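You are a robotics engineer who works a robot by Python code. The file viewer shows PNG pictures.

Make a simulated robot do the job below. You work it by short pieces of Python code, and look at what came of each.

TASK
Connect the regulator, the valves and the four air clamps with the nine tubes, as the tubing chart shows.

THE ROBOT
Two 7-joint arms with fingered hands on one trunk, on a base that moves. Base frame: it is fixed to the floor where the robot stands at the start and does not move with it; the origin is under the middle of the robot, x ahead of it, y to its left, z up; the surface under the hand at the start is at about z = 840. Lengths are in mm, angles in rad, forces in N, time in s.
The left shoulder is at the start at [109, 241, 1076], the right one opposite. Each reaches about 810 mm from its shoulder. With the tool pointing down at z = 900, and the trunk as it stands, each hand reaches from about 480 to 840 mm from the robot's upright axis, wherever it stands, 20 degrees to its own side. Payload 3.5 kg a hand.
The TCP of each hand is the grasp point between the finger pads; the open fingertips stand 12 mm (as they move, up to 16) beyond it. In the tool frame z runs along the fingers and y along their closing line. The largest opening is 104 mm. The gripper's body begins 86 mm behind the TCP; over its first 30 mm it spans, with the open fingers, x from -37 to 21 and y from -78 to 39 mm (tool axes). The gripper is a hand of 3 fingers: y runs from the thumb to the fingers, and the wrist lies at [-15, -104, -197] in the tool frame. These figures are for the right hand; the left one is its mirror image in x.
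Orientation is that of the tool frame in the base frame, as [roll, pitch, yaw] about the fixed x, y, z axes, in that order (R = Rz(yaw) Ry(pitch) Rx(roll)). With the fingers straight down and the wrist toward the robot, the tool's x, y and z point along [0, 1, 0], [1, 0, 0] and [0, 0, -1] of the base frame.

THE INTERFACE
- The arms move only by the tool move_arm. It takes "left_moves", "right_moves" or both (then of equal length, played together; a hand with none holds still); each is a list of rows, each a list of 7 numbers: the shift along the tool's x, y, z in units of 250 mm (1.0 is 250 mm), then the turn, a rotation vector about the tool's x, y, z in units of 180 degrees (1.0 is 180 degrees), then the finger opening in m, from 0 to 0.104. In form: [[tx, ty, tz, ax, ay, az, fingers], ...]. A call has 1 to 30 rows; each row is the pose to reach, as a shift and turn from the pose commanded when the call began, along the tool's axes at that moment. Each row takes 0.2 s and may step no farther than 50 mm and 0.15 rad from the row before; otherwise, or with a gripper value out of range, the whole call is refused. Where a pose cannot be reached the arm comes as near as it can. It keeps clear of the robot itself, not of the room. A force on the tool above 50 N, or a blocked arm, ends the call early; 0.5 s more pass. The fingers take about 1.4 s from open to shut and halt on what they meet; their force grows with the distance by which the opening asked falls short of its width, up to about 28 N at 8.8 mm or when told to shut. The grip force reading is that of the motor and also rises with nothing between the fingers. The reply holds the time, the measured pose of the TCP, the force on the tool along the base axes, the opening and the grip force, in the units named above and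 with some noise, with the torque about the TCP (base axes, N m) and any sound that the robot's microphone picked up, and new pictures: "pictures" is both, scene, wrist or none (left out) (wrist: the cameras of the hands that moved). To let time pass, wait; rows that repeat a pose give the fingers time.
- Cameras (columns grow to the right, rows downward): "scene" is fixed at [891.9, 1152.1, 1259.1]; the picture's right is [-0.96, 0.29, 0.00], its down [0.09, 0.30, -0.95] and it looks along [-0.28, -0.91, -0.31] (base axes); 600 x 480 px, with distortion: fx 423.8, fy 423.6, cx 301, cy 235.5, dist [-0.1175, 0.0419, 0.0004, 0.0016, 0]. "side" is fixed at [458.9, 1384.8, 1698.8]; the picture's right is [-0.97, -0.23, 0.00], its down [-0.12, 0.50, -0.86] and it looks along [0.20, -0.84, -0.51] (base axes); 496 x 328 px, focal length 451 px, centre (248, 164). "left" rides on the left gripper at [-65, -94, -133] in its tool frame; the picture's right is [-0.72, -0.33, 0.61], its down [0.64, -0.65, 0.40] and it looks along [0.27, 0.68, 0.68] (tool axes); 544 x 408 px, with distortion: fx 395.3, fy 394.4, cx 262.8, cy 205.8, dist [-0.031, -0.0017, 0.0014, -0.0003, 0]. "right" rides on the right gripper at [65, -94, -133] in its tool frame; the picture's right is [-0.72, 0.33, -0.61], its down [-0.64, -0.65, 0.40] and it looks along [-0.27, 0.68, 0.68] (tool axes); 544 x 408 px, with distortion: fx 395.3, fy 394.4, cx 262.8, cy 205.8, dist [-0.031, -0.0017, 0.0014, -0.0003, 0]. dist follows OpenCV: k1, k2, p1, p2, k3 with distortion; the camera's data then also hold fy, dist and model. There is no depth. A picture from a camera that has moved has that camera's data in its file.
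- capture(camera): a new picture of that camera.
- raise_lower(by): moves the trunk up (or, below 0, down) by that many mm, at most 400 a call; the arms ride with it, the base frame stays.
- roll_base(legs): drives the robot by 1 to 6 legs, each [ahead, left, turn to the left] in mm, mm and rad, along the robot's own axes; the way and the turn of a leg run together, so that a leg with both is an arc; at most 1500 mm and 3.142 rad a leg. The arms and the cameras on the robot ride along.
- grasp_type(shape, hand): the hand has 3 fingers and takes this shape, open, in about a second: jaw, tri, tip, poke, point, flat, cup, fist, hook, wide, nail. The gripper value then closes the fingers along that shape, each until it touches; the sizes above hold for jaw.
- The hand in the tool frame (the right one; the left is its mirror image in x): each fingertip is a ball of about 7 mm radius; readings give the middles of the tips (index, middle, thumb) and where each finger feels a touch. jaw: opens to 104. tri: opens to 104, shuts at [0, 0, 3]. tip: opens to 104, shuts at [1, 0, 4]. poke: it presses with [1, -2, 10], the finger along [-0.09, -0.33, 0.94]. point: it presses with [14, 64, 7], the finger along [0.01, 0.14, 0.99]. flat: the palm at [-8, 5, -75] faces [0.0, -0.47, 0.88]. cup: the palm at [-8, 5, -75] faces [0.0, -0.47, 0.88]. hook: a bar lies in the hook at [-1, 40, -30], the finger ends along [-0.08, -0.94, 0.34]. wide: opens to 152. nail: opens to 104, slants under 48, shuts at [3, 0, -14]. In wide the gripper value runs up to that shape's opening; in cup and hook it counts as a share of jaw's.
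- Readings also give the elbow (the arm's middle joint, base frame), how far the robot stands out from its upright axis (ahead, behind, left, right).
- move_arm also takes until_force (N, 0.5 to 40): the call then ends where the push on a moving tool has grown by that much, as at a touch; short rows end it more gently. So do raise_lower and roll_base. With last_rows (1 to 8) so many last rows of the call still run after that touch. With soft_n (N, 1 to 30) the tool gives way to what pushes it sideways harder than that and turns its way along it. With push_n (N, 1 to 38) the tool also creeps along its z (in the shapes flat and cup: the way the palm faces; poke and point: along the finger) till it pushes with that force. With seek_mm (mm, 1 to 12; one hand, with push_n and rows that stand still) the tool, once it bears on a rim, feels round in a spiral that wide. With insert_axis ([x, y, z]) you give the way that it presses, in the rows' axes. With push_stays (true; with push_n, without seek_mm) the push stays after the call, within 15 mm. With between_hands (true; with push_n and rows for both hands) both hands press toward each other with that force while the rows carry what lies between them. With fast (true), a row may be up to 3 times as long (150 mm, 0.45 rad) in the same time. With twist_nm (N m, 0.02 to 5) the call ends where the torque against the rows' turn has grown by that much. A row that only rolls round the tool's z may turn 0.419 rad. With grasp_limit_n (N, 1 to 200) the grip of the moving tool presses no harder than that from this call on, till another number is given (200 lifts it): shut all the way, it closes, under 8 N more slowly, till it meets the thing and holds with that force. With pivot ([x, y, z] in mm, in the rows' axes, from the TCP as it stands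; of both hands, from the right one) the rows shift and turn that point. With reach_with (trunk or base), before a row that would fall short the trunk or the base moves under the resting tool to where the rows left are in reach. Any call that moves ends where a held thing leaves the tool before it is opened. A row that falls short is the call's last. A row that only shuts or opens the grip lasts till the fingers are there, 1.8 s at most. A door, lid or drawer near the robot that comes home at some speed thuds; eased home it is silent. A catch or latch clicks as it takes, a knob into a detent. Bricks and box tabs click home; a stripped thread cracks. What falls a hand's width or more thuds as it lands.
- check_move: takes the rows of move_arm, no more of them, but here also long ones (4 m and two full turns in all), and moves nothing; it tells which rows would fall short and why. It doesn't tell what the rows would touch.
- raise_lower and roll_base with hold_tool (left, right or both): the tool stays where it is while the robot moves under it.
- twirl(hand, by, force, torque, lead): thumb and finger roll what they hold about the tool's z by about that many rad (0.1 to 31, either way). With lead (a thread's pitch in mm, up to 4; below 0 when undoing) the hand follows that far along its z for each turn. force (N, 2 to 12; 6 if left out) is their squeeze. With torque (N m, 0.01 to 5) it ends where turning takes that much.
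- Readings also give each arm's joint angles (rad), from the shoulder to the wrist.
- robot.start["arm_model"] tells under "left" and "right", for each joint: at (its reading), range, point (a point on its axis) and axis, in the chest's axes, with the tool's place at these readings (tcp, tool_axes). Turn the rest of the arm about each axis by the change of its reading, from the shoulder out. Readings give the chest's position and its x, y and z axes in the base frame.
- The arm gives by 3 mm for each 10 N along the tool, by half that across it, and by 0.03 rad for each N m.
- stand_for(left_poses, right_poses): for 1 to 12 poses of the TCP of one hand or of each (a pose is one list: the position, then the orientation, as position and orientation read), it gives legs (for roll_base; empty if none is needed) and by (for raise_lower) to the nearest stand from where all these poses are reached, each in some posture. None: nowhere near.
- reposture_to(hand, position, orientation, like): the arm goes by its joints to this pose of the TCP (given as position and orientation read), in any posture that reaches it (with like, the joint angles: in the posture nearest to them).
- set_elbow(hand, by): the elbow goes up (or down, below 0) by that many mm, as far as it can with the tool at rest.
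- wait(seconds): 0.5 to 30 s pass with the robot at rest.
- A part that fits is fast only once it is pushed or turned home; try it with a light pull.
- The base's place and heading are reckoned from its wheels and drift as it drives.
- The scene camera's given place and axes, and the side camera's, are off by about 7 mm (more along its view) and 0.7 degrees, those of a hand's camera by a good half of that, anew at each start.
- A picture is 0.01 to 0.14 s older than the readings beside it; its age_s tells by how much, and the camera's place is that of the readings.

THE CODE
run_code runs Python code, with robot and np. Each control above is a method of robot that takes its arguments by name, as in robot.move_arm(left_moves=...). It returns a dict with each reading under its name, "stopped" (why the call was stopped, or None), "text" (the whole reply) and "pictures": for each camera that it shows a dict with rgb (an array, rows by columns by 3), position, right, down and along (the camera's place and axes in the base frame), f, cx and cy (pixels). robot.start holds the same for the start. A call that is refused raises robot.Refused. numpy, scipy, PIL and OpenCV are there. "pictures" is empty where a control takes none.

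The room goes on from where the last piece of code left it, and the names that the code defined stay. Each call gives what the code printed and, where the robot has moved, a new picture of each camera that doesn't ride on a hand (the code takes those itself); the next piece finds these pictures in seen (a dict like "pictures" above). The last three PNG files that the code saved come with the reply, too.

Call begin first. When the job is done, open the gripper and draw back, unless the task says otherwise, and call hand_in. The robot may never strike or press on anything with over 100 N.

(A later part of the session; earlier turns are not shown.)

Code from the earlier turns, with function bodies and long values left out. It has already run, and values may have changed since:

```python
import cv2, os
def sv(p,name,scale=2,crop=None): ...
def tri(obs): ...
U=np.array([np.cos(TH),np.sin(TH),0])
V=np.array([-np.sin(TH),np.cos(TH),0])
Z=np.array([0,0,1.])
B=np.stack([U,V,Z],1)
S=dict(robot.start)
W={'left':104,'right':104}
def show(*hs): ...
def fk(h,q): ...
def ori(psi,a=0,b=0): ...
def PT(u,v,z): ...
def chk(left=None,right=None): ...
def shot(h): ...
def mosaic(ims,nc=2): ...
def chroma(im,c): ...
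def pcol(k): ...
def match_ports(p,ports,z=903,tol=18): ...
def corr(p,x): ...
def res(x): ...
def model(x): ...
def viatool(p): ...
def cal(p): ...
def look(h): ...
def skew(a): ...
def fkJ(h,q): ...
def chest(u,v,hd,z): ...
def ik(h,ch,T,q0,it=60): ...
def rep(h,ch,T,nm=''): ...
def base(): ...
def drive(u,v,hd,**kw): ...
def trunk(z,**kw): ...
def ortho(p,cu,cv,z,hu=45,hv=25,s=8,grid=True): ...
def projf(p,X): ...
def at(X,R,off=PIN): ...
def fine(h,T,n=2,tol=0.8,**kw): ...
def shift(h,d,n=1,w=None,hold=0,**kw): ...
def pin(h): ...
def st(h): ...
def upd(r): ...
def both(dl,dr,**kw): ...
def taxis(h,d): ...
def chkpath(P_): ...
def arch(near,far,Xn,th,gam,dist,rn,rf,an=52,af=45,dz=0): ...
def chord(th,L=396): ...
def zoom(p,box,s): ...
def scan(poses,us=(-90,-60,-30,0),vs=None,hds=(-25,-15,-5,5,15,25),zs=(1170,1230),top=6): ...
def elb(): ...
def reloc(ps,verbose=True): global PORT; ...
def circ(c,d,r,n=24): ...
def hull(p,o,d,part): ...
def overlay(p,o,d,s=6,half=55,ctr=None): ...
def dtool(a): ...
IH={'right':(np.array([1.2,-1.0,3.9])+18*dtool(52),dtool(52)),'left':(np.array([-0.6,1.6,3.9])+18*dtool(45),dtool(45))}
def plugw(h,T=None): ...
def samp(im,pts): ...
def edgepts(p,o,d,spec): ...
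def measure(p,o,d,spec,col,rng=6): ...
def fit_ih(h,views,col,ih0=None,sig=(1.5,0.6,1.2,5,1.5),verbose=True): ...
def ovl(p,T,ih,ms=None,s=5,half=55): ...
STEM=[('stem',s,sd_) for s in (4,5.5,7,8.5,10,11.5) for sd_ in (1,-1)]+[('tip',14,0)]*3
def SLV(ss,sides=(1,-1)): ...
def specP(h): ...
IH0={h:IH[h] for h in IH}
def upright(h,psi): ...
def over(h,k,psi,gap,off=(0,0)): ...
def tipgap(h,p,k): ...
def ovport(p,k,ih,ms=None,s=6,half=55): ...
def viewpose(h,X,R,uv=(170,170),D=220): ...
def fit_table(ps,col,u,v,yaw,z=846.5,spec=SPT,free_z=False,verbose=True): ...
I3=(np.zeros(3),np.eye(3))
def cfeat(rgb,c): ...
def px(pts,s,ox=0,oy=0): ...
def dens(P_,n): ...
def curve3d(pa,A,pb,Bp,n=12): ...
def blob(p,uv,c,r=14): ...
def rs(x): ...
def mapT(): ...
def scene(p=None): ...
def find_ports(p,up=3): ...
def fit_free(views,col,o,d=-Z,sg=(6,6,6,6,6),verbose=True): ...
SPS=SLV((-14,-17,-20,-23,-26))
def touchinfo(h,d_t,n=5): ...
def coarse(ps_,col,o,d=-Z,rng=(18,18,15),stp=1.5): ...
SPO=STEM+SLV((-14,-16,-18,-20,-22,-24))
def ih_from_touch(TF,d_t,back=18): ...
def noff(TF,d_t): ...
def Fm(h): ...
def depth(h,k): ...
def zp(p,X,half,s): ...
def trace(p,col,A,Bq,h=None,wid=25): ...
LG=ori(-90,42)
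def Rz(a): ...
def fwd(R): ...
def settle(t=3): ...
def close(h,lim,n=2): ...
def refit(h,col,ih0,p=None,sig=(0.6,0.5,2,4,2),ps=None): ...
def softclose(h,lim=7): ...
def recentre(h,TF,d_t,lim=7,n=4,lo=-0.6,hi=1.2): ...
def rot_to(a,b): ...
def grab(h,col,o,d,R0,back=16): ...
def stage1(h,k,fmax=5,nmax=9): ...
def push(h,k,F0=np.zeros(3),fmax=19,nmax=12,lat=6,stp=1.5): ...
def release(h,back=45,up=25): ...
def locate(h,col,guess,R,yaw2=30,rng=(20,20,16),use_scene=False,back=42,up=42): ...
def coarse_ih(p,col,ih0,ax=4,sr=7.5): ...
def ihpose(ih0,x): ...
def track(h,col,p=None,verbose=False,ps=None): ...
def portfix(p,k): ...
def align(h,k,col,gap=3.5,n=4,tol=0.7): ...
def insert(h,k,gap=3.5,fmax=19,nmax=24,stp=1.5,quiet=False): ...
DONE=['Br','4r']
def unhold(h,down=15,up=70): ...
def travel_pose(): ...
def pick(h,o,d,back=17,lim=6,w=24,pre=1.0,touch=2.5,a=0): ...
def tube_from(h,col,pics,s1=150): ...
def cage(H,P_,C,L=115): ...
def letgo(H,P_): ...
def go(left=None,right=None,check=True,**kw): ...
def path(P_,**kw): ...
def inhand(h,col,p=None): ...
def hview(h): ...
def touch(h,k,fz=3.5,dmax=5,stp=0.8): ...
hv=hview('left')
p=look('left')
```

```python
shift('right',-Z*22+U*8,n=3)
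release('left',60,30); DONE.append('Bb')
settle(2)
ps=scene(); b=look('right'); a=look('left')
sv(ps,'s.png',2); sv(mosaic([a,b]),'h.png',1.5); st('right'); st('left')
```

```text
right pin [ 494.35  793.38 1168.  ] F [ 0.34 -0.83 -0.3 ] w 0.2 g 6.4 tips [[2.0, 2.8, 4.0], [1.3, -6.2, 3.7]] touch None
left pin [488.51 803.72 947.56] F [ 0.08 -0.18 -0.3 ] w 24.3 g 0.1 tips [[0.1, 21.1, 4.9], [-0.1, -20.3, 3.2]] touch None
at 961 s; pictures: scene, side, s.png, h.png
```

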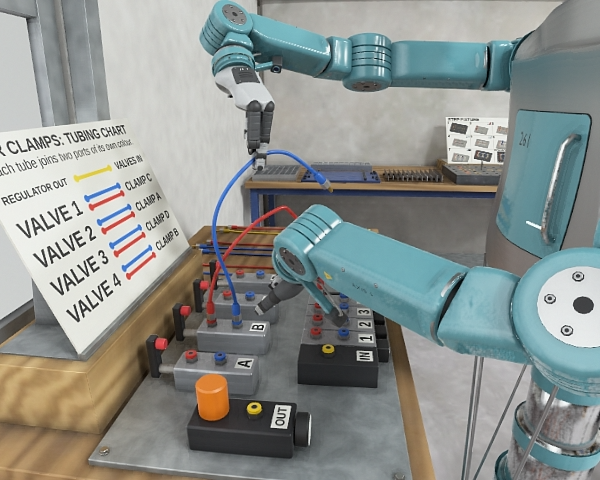

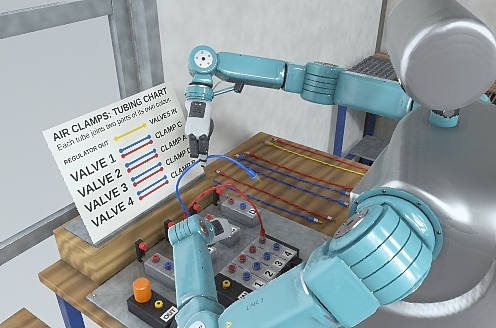

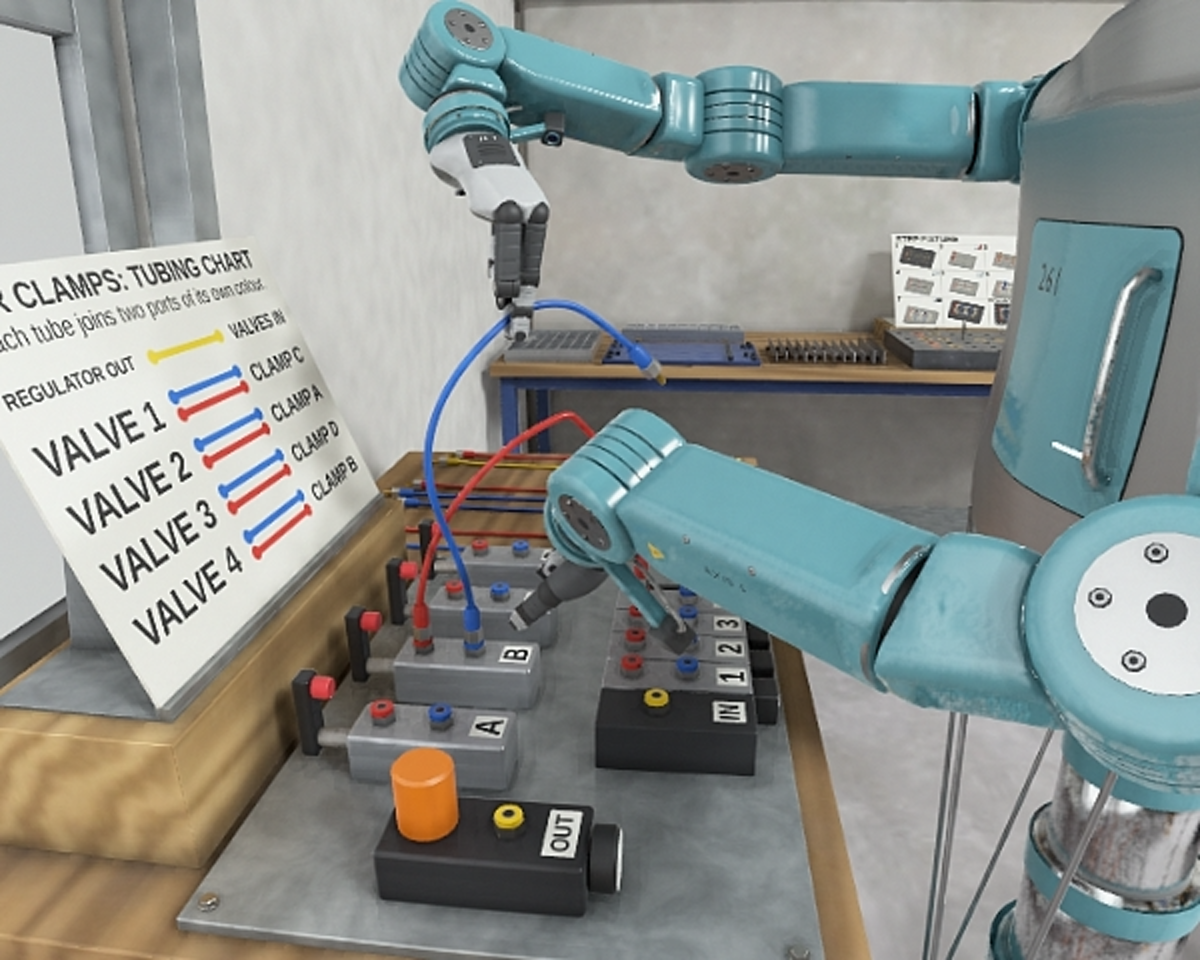

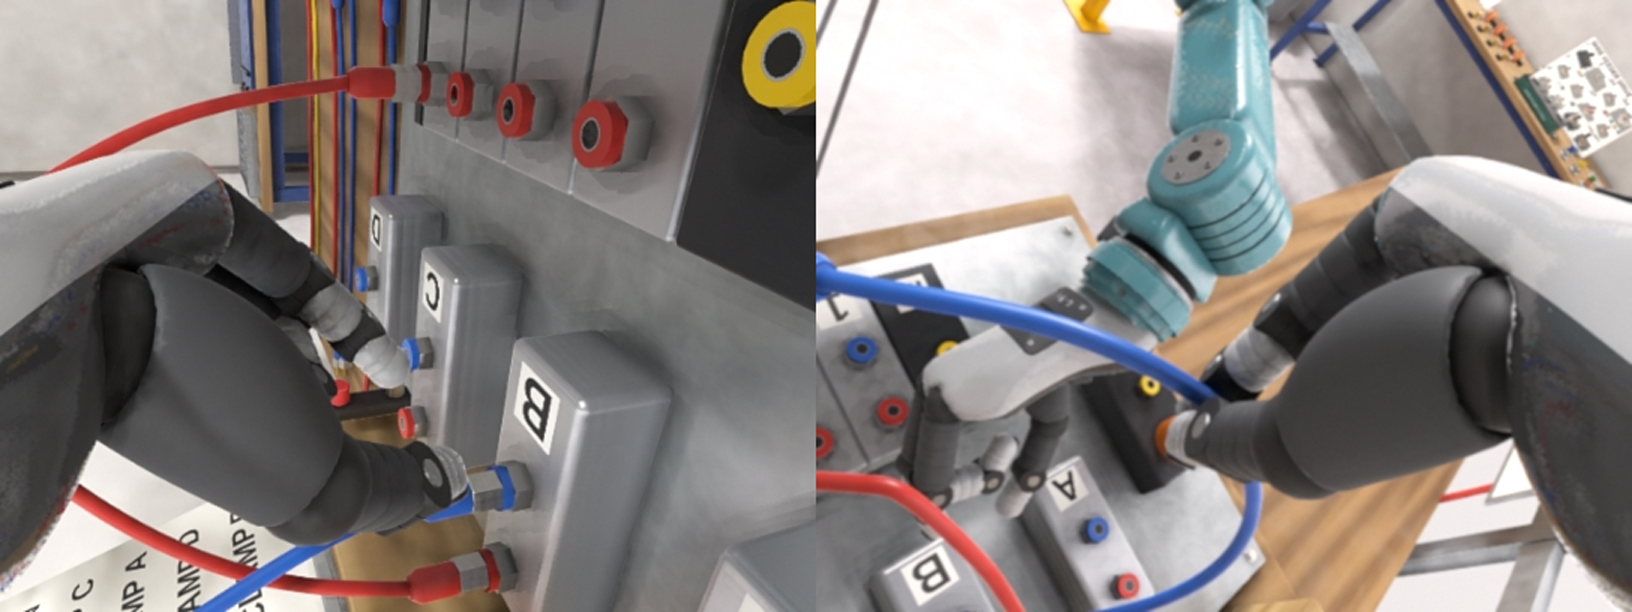

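```python
W['left']=30
go(left=at(PT(400,840,990),ori(-95,42)),step=12,until_force=3)
go(right=at(PT(450,756,1130),ori(122,0)),step=8,until_force=2.5)
st('right'); elb(); settle(3)
ps=scene(); b=look('right'); a=look('left')
sv(ps,'s.png',2); sv(mosaic([a,b]),'h.png',1.5)
```

```text
right pin [ 450.61  753.29 1129.2 ] F [-0.4 -0.6  0.3] w 0.2 g 7.1 tips [[2.0, 2.8, 4.0], [1.3, -6.2, 3.7]] touch None
elbows [ 113.95 1164.99 1086.2 ] [ 323.89  477.06 1292.8 ]
at 974 s; pictures: scene, side, s.png, h.png
```

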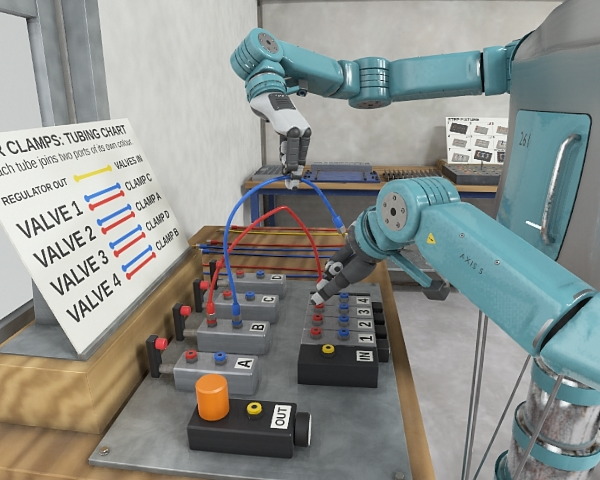

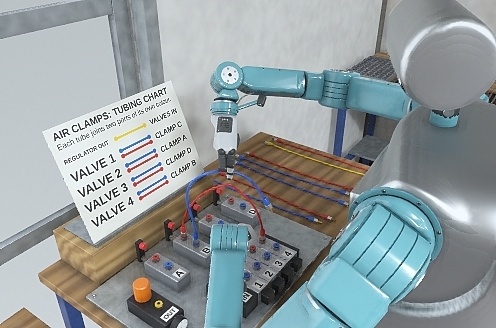

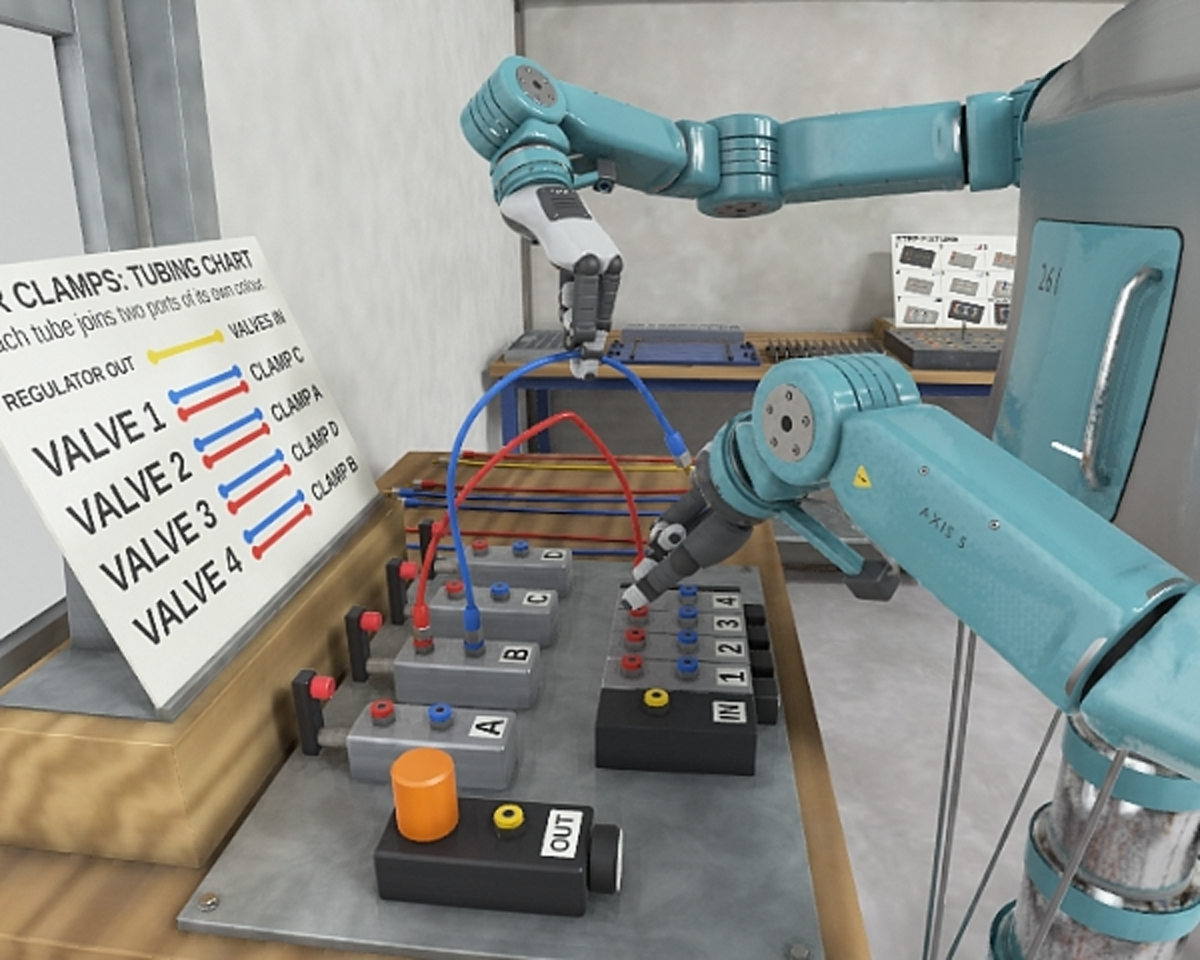

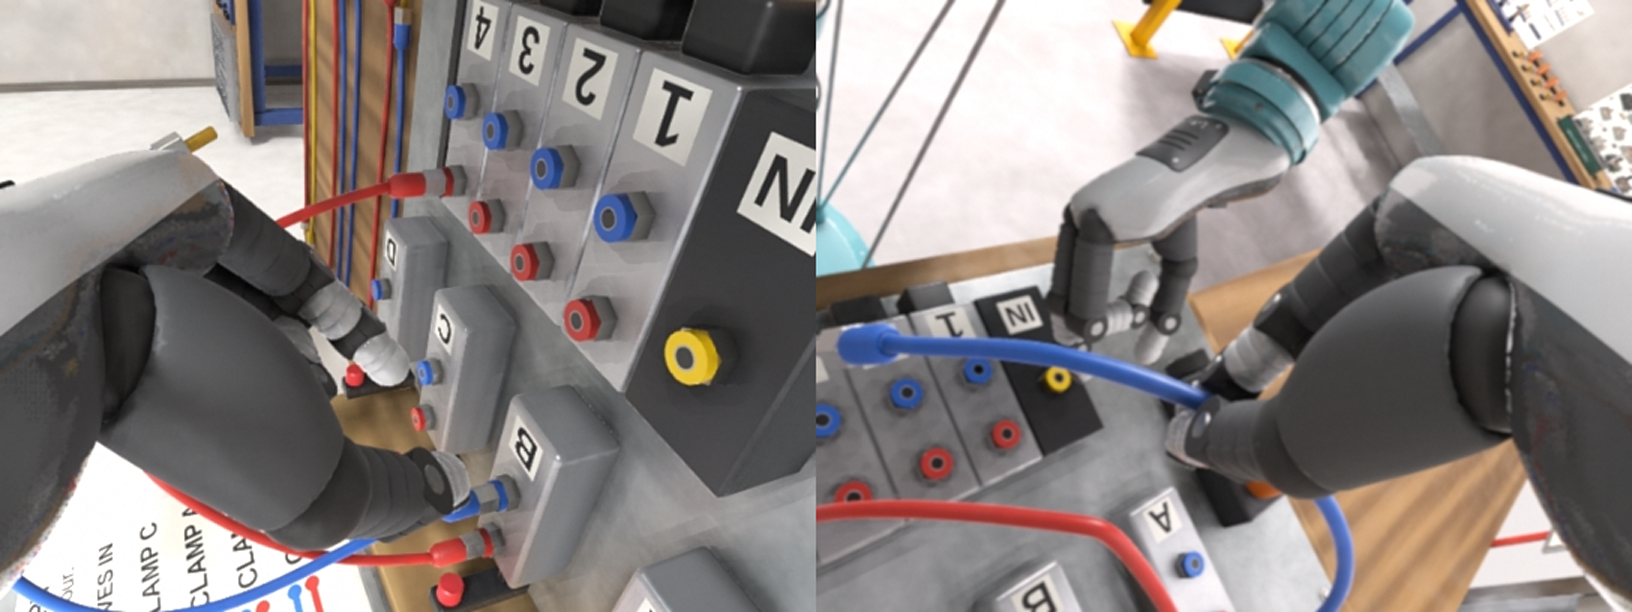

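```python
g,e=tri([(a,px([(186,144)],1.5)[0]),(ps,px([(686,466)],2)[0]),(b,px([(824,337)],1.5,816)[0])]); print(B.T@g,e)
reloc([a,b])
g2,e=tri([(a,px([(160,153)],1.5)[0]),(ps,px([(676,444)],2)[0]),(b,px([(868,344)],1.5,816)[0])]); print(B.T@g2,e)
for R in (ori(-90,25),ori(-120,25),ori(-60,25)):
    print(chk(left=at(g+Z*50-fwd(R)*50-R[:,1]*18,R)).split('\n')[0])
```

```text
[ 368.66  694.85 1034.84] [1.5153458745283492, 2.077132230155498, 2.4904748093677163]
map shift [-8.7   9.07] mrad 13.4
  left {'3r': [-0.1, -0.1], '2r': [-0.3, -0.1], '1r': [-0.3, -0.1], '4b': [0.1, -0.5], '3b': [-0.0, -0.3], '2b': [-0.1, -0.2], '1b': [-0.2, -0.2], 'IN': [-0.3, -0.2]}
  right {'1r': [0.8, 0.4], '2r': [0.8, 0.4], '3r': [-0.3, 0.9], '1b': [0.8, 0.4], '2b': [0.8, 0.4], 'Ab': [0.7, 0.6], 'IN': [0.7, 0.4]}
[ 376.21  699.21 1050.42] [5.862649779483868, 4.462921754852308, 3.0368428408024526]
every row is in reach
every row is in reach
left hand would fall short: row 1 (row 1: the arm would meet the robot's body; short by 24.0 mm and 0.087 rad; the last pose is in reach with the trunk moved by 50.0 mm; with reach_with the robot looks for a place from which the rows are in reach)
at 974 s; pictures: scene, side
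```

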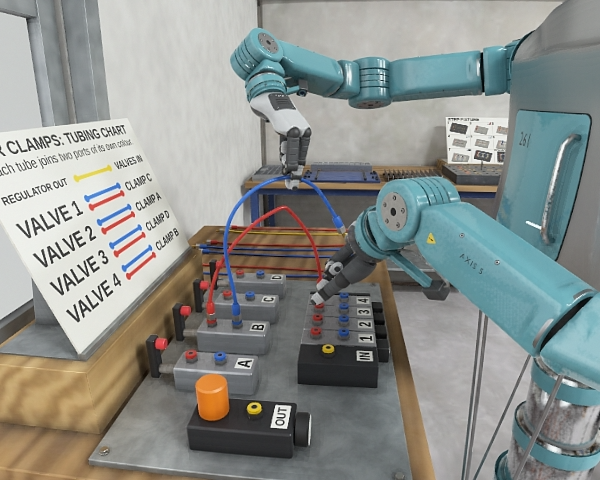

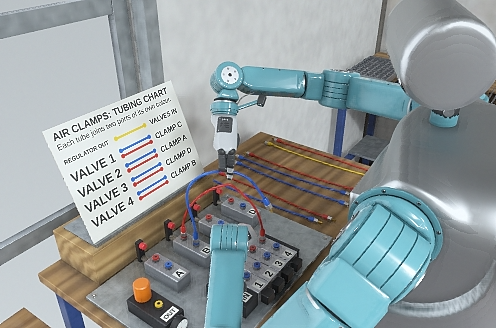

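```python
def locate2(h,col,guess,d0,R0,yaw2=-25,rng=(14,14,12),use_scene=False,back=42,up=42,via=None):
    ps_=[]; d0=d0/np.linalg.norm(d0); Rt=rot_to(-Z,d0)
    for i,Ri in enumerate((Rz(yaw2)@R0,R0)):
        X=guess+Rt@(Z*(16+up)-fwd(Ri)*back-Ri[:,1]*18)
        if i==0 and via is not None: go(**{h:at(X+via,Rt@Ri)},step=12,astep=0.07,until_force=4)
        go(**{h:at(X,Rt@Ri)},step=12,astep=0.07,until_force=4)
        settle(2.5); ps_.append(look(h))
    o=coarse(ps_,col,guess,d0,rng=rng,stp=2.0)
    views=[(p,SPO) for p in ps_]
    if use_scene: views.append((scene(),SPS))
    (o,d),ms=fit_free(views,col,o,d0,sg=(3,3,3,8,8),verbose=False)
    (o,d),ms=fit_free(views,col,o,d,sg=(3,3,3,10,10))
    ims=[ovl(p,I3,(o,d),m,4,55) if p['f']<400 else ovl(p,I3,(o,d),m,11,20) for (p,_),m in zip(views,ms)]
    sv(np.hstack([cv2.resize(i,(440,440)) for i in ims]),'o.png',1)
    return o,d,ps_
D_=lambda *a: B@np.array(a,float)
o,d,ps_=locate2('left','b',g,D_(-0.42,-0.2,-0.88),LG,via=D_(-20,90,0))
sv(mosaic(ps_),'h.png',1.5); elb()
```

```text
coarse [ 370.66  694.85 1036.84] score 12.7
plug [ 370.82  696.62 1037.37] dir [-0.38 -0.22 -0.9 ] pts [25, 25] rms 0.44 sd [0.14 0.22 0.22 0.54 0.66]
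elbows [ 220.87 1096.06 1135.4 ] [ 323.89  477.06 1292.8 ]
at 992 s; pictures: scene, side, o.png, h.png
```

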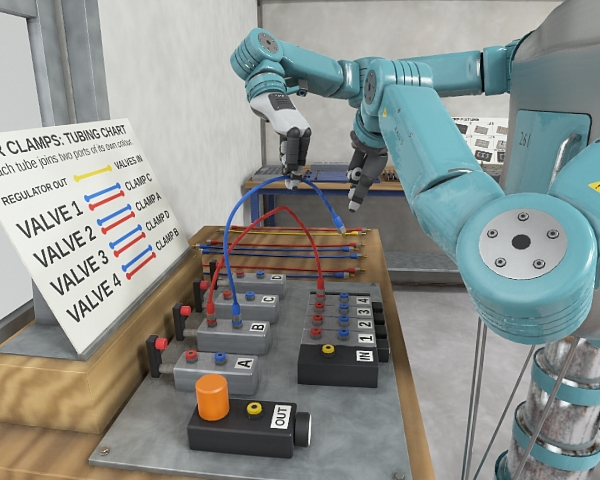

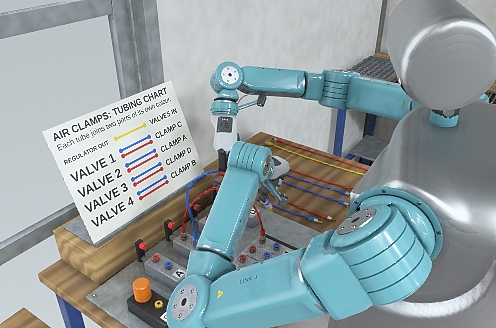

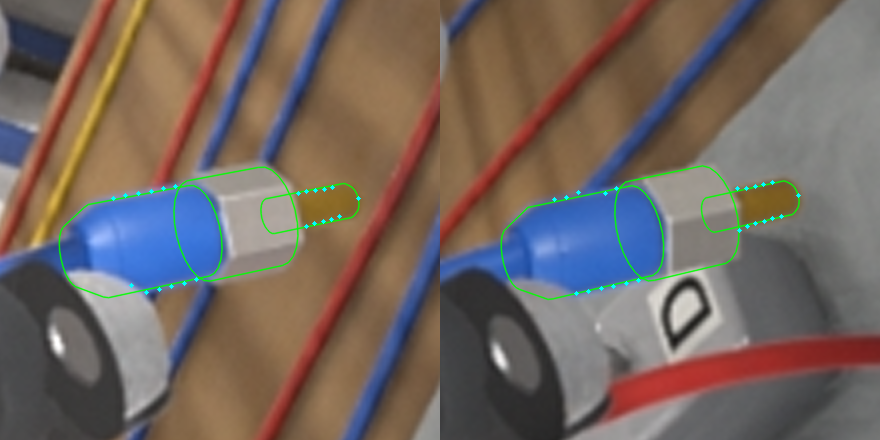

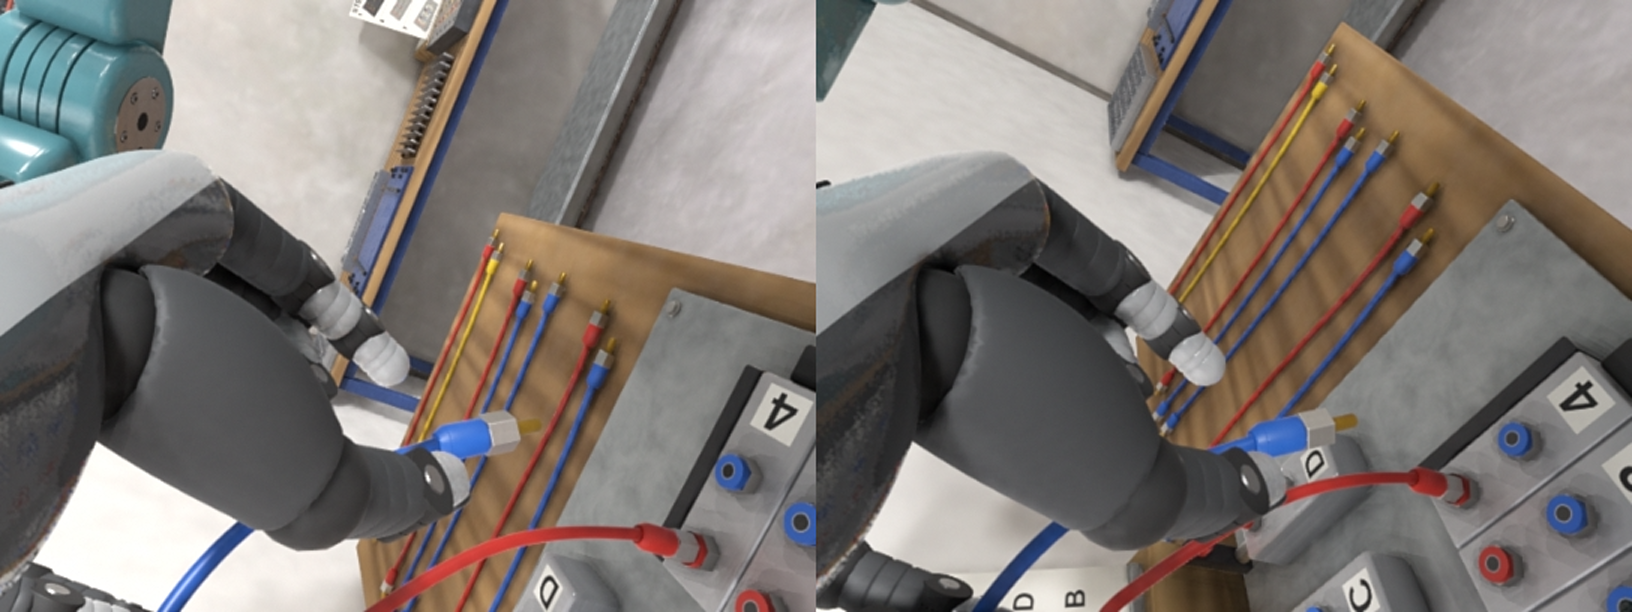

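```python
im=grab('left','b',o,d,LG)
st('left'); print(IH['left'])
oo,dd=plugw('left'); print('tip moved',B.T@(oo+14*dd-o-14*d),'pinch moved',B.T@(oo-16*dd-o+16*d))
sv(im,'o.png',2)
```

```text
left off by 3.4 0.008
touch [[-1.0, 6.9, 3.6], [-0.3, -6.9, 2.8]] tips [[-1.4, 11.1, 3.7], [-0.2, -12.3, 2.9]] | n of touch [0.68 0.67] n of tips [0.9  0.55] gap 23.4 g 7.3
 offset 0.37
left fit n,y,s,piv,yaw,bias [ 0.02  0.03 -0.75 -0.34  1.46 -0.12  0.13] pts [19] rms px 0.27
 in hand [ 0.46 -0.39 -0.61] yaw -1.5
left pin [ 375.57  700.52 1050.69] F [-0.37 -0.15 -0.3 ] w 9.1 g 10.3 tips [[-1.4, 11.1, 3.7], [-0.2, -12.3, 2.9]] touch [[-1.0, 7.2, 4.8], None, [0.4, -6.8, 3.0]]
(array([-10.9 ,  -0.37,  14.5 ]), array([-0.68, -0.03,  0.74]))
tip moved [-1.84  0.79 -0.33] pinch moved [-1.65  0.02 -0.23]
at 1005 s; pictures: scene, side, o.png
```

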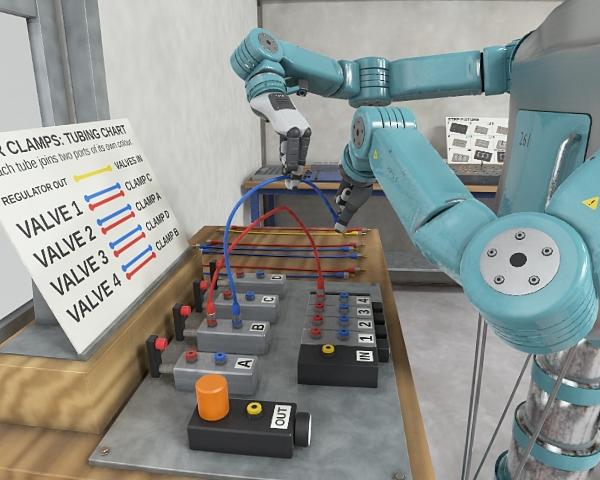

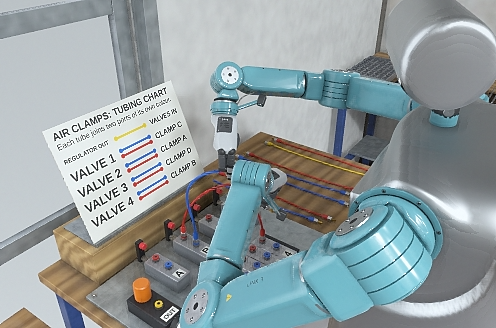

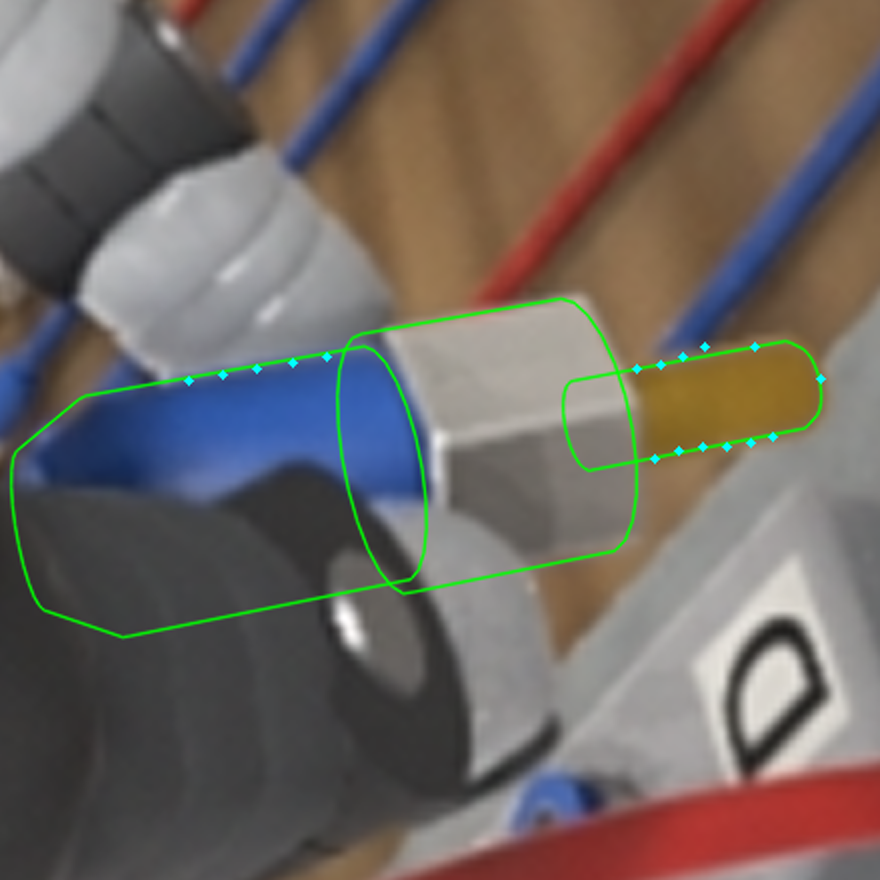

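```python
unhold('right',down=10,up=90); st('right')
p,m=track('left','b'); print('piv',p['piv'])
go(left=over('left','4b',-90,45,off=(-10,0)),step=8,astep=0.05,until_force=3)
p,m=track('left','b'); print('piv',p['piv'])
go(left=over('left','4b',-90,10),step=6,astep=0.05,until_force=3)
p,m=track('left','b'); print('piv',p['piv']); st('left'); elb()
sv(ovport(p,'4b',IH['left'],m[0],6,70),'o.png',1); sv(scene(),'s.png',2)
```

```text
right pin [ 451.14  754.05 1121.  ] F [-0.16 -0.39 -0.2 ] w 38.4 g 0.2 tips [[-0.3, 27.3, 4.2], [-0.3, -28.1, 3.0]] touch None
right pin [ 448.89  754.52 1209.6 ] F [-0.09 -0.04  0.  ] w 38.4 g 0.0 tips [[-0.3, 27.3, 4.2], [-0.3, -28.1, 3.0]] touch None
piv -1.6
piv -1.6
piv 0.3
left pin [367.8  668.6  941.47] F [ 0.51 -0.44 -1.2 ] w 8.8 g 9.5 tips [[-0.3, 12.1, 4.4], [-1.0, -11.2, 3.2]] touch [[-1.3, 6.9, 3.9], None, [-0.7, -6.2, 2.8]]
elbows [ 161.97 1046.98 1072.1 ] [ 328.4   483.15 1331.5 ]
at 1018 s; pictures: scene, side, o.png, s.png
```

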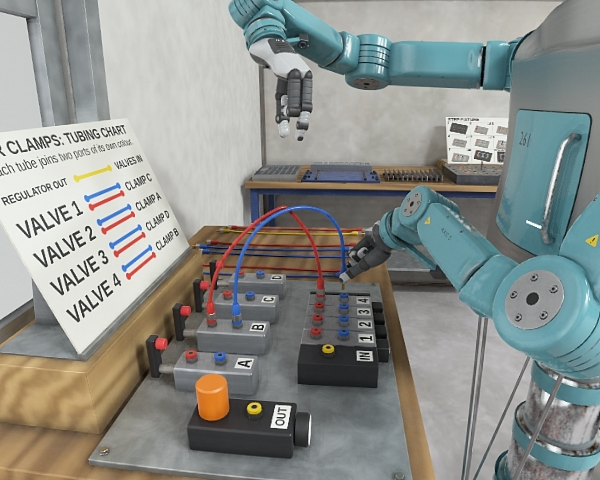

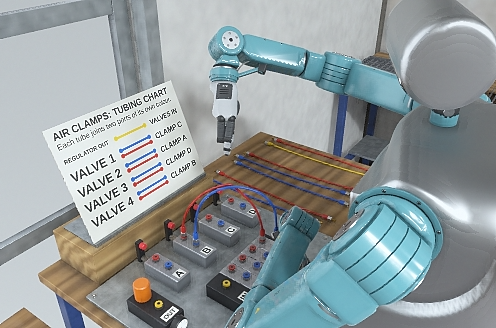

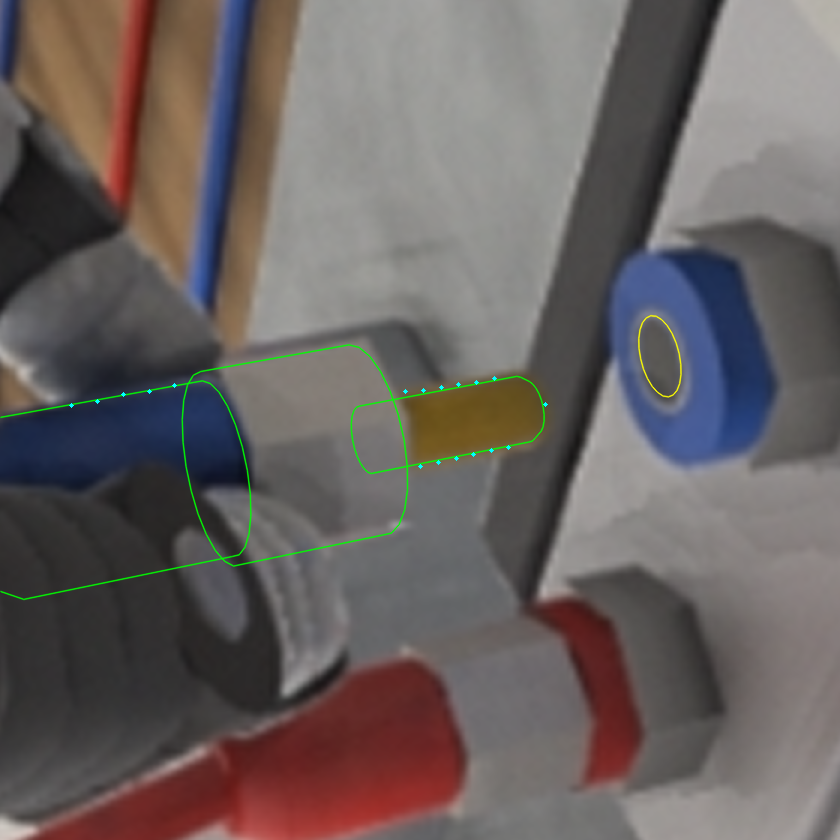

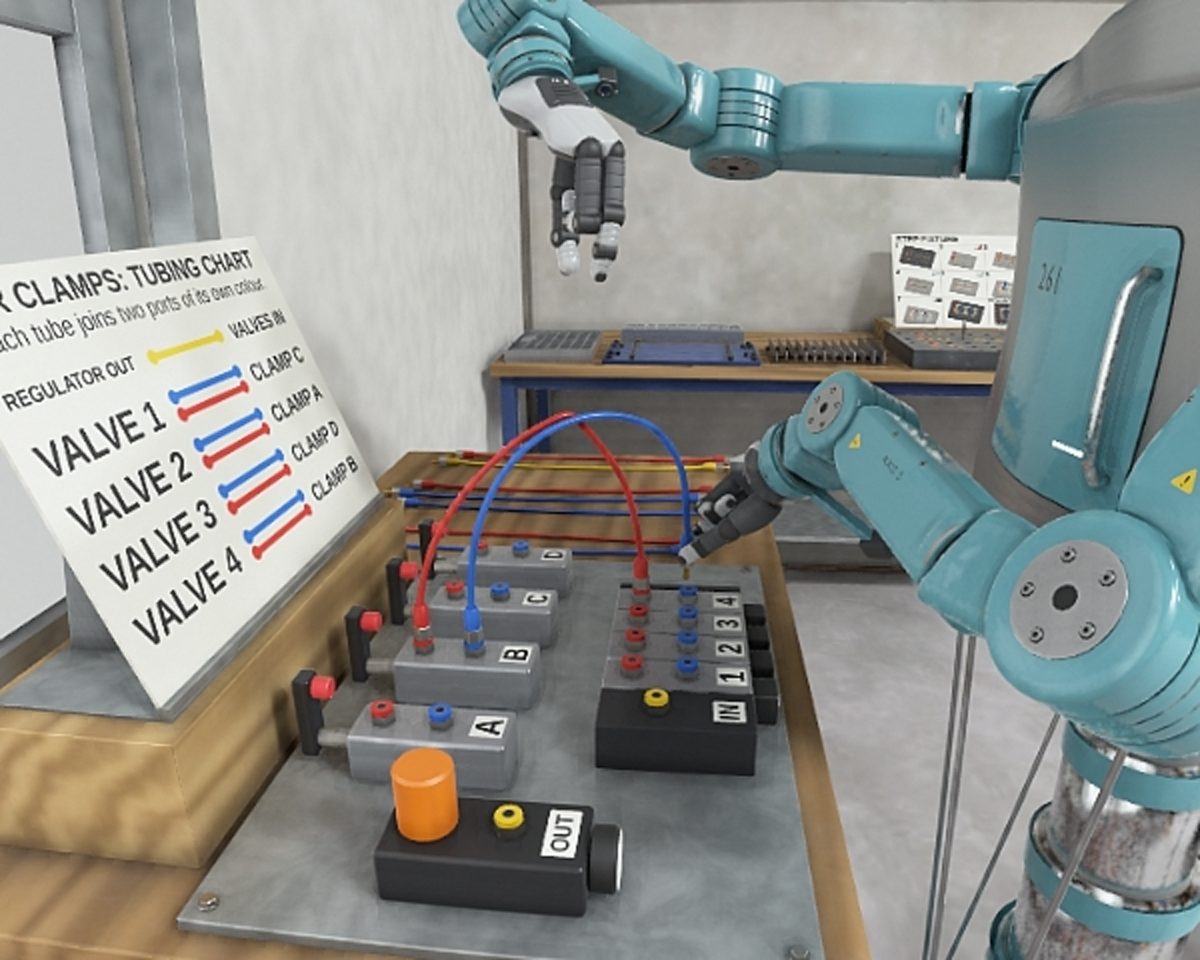

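```python
def push_in(h,k,fmax=19,nmax=24,stp=1.5):
    shift(h,[0,0,0],hold=3); F0=Fm(h); f=np.zeros(3); c=0; snap=False; after=0; log=[]; why='steps'; ds=[]; lat=np.zeros(3)
    for i in range(nmax):
        la=np.hypot(f[0],f[1])
        side=(U*f[0]+V*f[1])*0.4 if (la>0.8 and np.linalg.norm(lat)<4) else np.zeros(3); lat+=side
        dz=(2.5 if i==0 else stp) if la<2.5 else 0.6
        r=shift(h,-Z*dz+side,n=1,hold=3); f=Fm(h)-F0; c+=dz; dd=depth(h,k); ds.append(-dd[2])
        snap|='snap' in r['text']; g=S[h+'_fingertips'][0][1]-S[h+'_fingertips'][2][1]
        log.append(f'c{c:.1f} d{ds[-1]:.1f} F({f[0]:.1f},{f[1]:.1f},{f[2]:.1f})')
        if snap:
            after+=1; why='snap'
            if after>1: break
        elif f[2]>5.8 and np.mean(ds[-2:])<3.4: why='rim'; break
        if g<18: why='slipped'; break
        if f[2]>fmax or np.hypot(f[0],f[1])>6 or r['stopped']: why='force'; break
    print(' | '.join(log)); print('->',why,'end',dd[:2],'lat',(B.T@lat)[:2])
    return why,c,lat
def seat(h,k,col,offs=(0,1.5,-1.5,3,-3)):
    for of in offs:
        p,e=align(h,k,col,gap=3)
        o,d=plugw(h,p['tool']); hv=o+14*d-p['position']; hv[2]=0; hv/=np.linalg.norm(hv)
        yt=(IH[h][0]+14*IH[h][1])[1]; b_=-1.1*yt+of
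        print(' tip y',round(yt,1),'toward camera',round(b_,1),'hv',(B.T@hv)[:2])
        shift(h,-hv*b_+(e-Z*e[2])*0.5,n=1,hold=1)
        why,c,lat=push_in(h,k)
        if why!='rim': break
        shift(h,Z*(c+0.5)-lat+hv*b_,n=4,hold=1)
    p=look(h); sv(ovport(p,k,IH[h],None,6,55),'o.png',1)
    return why
why=seat('left','4b','b')
```

```text
align err [-2.41 -0.22 -7.82] dl [0.16 0.4  0.08] ['3r', '4b', '3b'] axis [ 0.03 -0.01] piv 0.3 [20]
 align err [ 0.71 -1.03 -1.28] dl [0.31 0.38 0.34] ['3r', '3b'] axis [ 0.03 -0.01] piv 0.1 [20]
 align err [1.09 0.75 3.56] dl [ 0.18 -0.25  0.47] ['3b'] axis [0.01 0.01] piv -1.1 [20]
 align err [-0.28  0.84 -1.98] dl [0.23 0.03 0.38] ['4b', '3b'] axis [0.01 0.01] piv -1.0 [20]
 tip y -1.0 toward camera 1.0 hv [ 0.81 -0.59]
>> heard: snap
c2.5 d-2.4 F(0.6,0.4,0.1) | c4.0 d-1.8 F(0.3,-0.2,0.0) | c5.5 d0.2 F(-0.0,-0.1,0.1) | c7.0 d1.9 F(-0.1,-0.1,0.4) | c8.5 d2.6 F(0.1,-0.2,1.1) | c10.0 d3.5 F(0.4,-0.7,2.7) | c11.5 d5.1 F(-0.4,-0.7,3.8) | c13.0 d7.6 F(0.0,-0.7,2.8) | c14.5 d8.3 F(-0.2,-0.5,3.6) | c16.0 d8.2 F(-0.3,-0.4,5.1) | c17.5 d8.2 F(0.1,0.1,7.5) | c19.0 d9.7 F(-0.6,0.3,9.0) | c20.5 d10.2 F(-0.4,0.2,9.2) | c22.0 d12.6 F(-0.6,1.0,11.3) | c23.5 d13.8 F(-0.1,0.8,10.9) | c25.0 d16.6 F(0.2,0.6,9.7)
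-> snap end [-1.3   0.48] lat [-0.26  0.72]
at 1039 s; pictures: scene, side, o.png
```

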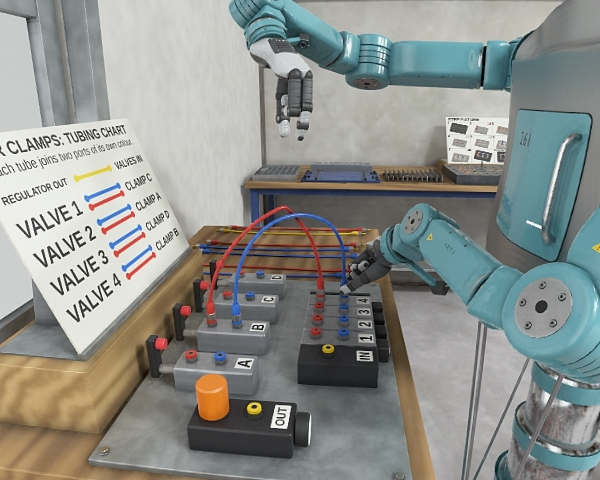

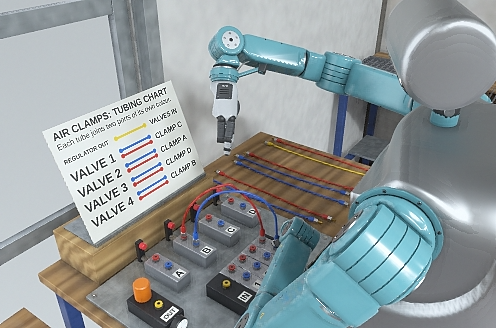

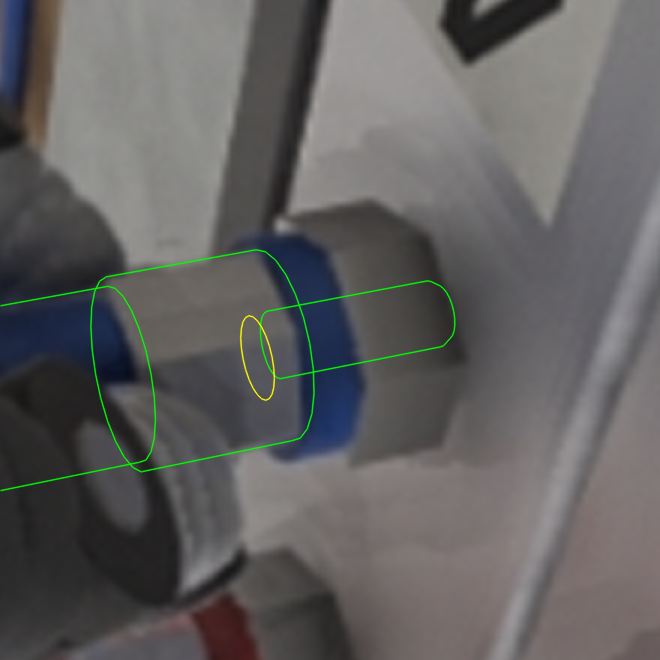

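```python
release('left',60,40); DONE.append('4b')
settle(1)
a=look('left'); sv(a,'h.png',1.5)
print(base()); show()
```

```text
(np.float64(-26.068279640312017), np.float64(776.3177730778773), np.float64(4.394533673865985))
left uvz [303.02 670.39 959.  ] z [ 0.69 -0.03 -0.72] y [-0.01 -1.    0.03] F [ 0.14  0.71 -0.1 ] w 26.1 g 0.0 q [ 0.51  0.16 -1.39  1.96 -0.07 -1.05 -0.31]
right uvz [ 447.69  754.13 1213.3 ] z [-0. -0. -1.] y [-0.53  0.85  0.  ] F [-0.3  0.2 -0.4] w 38.4 g 0.0 q [ 1.62  0.35 -1.24  1.2   2.05 -1.62 -1.13]
at 1046 s; pictures: scene, side, h.png
```

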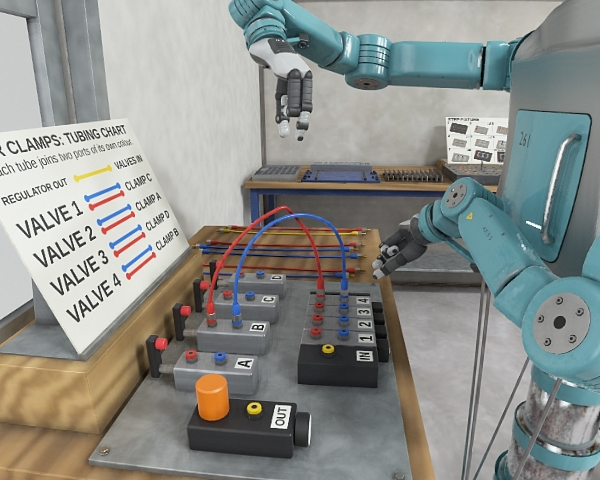

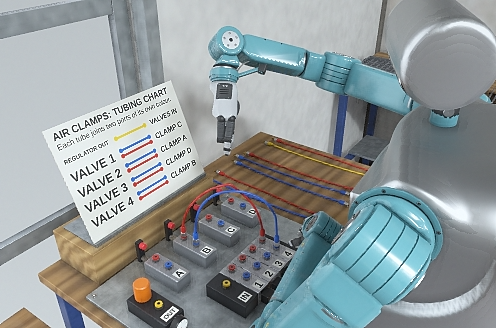

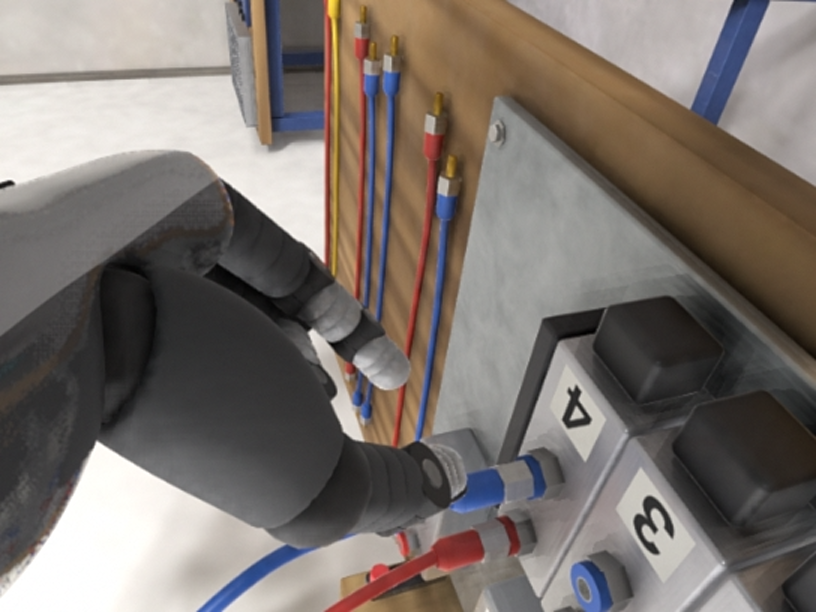

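```python
go(left=at(PT(295,700,1130),ori(-85,15)),step=20,until_force=4)
travel_pose(); drive(-20,420,0); trunk(1262)
def view_tube(h,u,v):
    W[h]=24; s=-1 if h=='left' else 1
    go(**{h:at(PT(u+45,v-5*s,1000),ori(90*s,0))},step=25,until_force=4)
    go(**{h:at(PT(u+45,v-5*s,915),ori(90*s,0))},step=20,until_force=4)
    settle(1); return look(h)
a=view_tube('left',325,422); elb()
sv(a,'h.png',2)
```

```text
Traceback (most recent call last):
  File "code120", line 1, in <module>
    go(left=at(PT(295,700,1130),ori(-85,15)),step=20,until_force=4)
    ~~^^^^^^^^^^^^^^^^^^^^^^^^^^^^^^^^^^^^^^^^^^^^^^^^^^^^^^^^^^^^^
  File "code100", line 7, in go
    if not t.startswith('every'): raise RuntimeError(t)
                                  ^^^^^^^^^^^^^^^^^^^^^
RuntimeError: left hand would fall short: row 1 (row 1: the arm would meet the robot's body; short by 82.0 mm and 0.227 rad; another posture of the arm reaches the last pose; with reach_with the robot looks for a place from which the rows are in reach)
at 1046 s; pictures: scene, side
```

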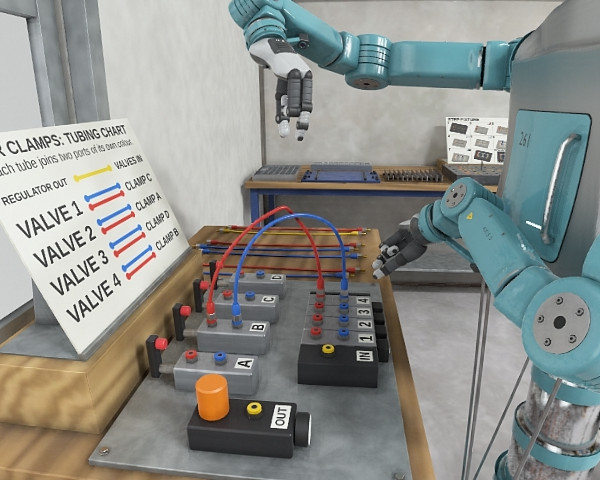

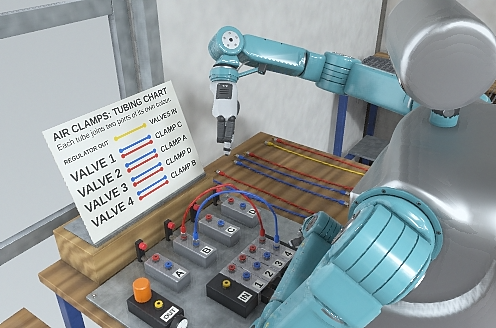

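```python
go(left=at(PT(330,830,1030),ori(-90,25)),step=20,until_force=4)
travel_pose(); drive(-20,420,0); trunk(1262)
def view_tube(h,u,v):
    W[h]=24; s=-1 if h=='left' else 1
    go(**{h:at(PT(u+45,v-5*s,1000),ori(90*s,0))},step=25,until_force=4)
    go(**{h:at(PT(u+45,v-5*s,915),ori(90*s,0))},step=20,until_force=4)
    settle(1); return look(h)
a=view_tube('left',325,422); elb()
sv(a,'h.png',2)
```

```text
right off by 4.5 0.005
base [-23.  432.5   0.2]
left off by 4.0 0.006
elbows [ 239.38  764.18 1068.3 ] [ 241.59  -10.98 1192.3 ]
at 1072 s; pictures: scene, side, h.png
```

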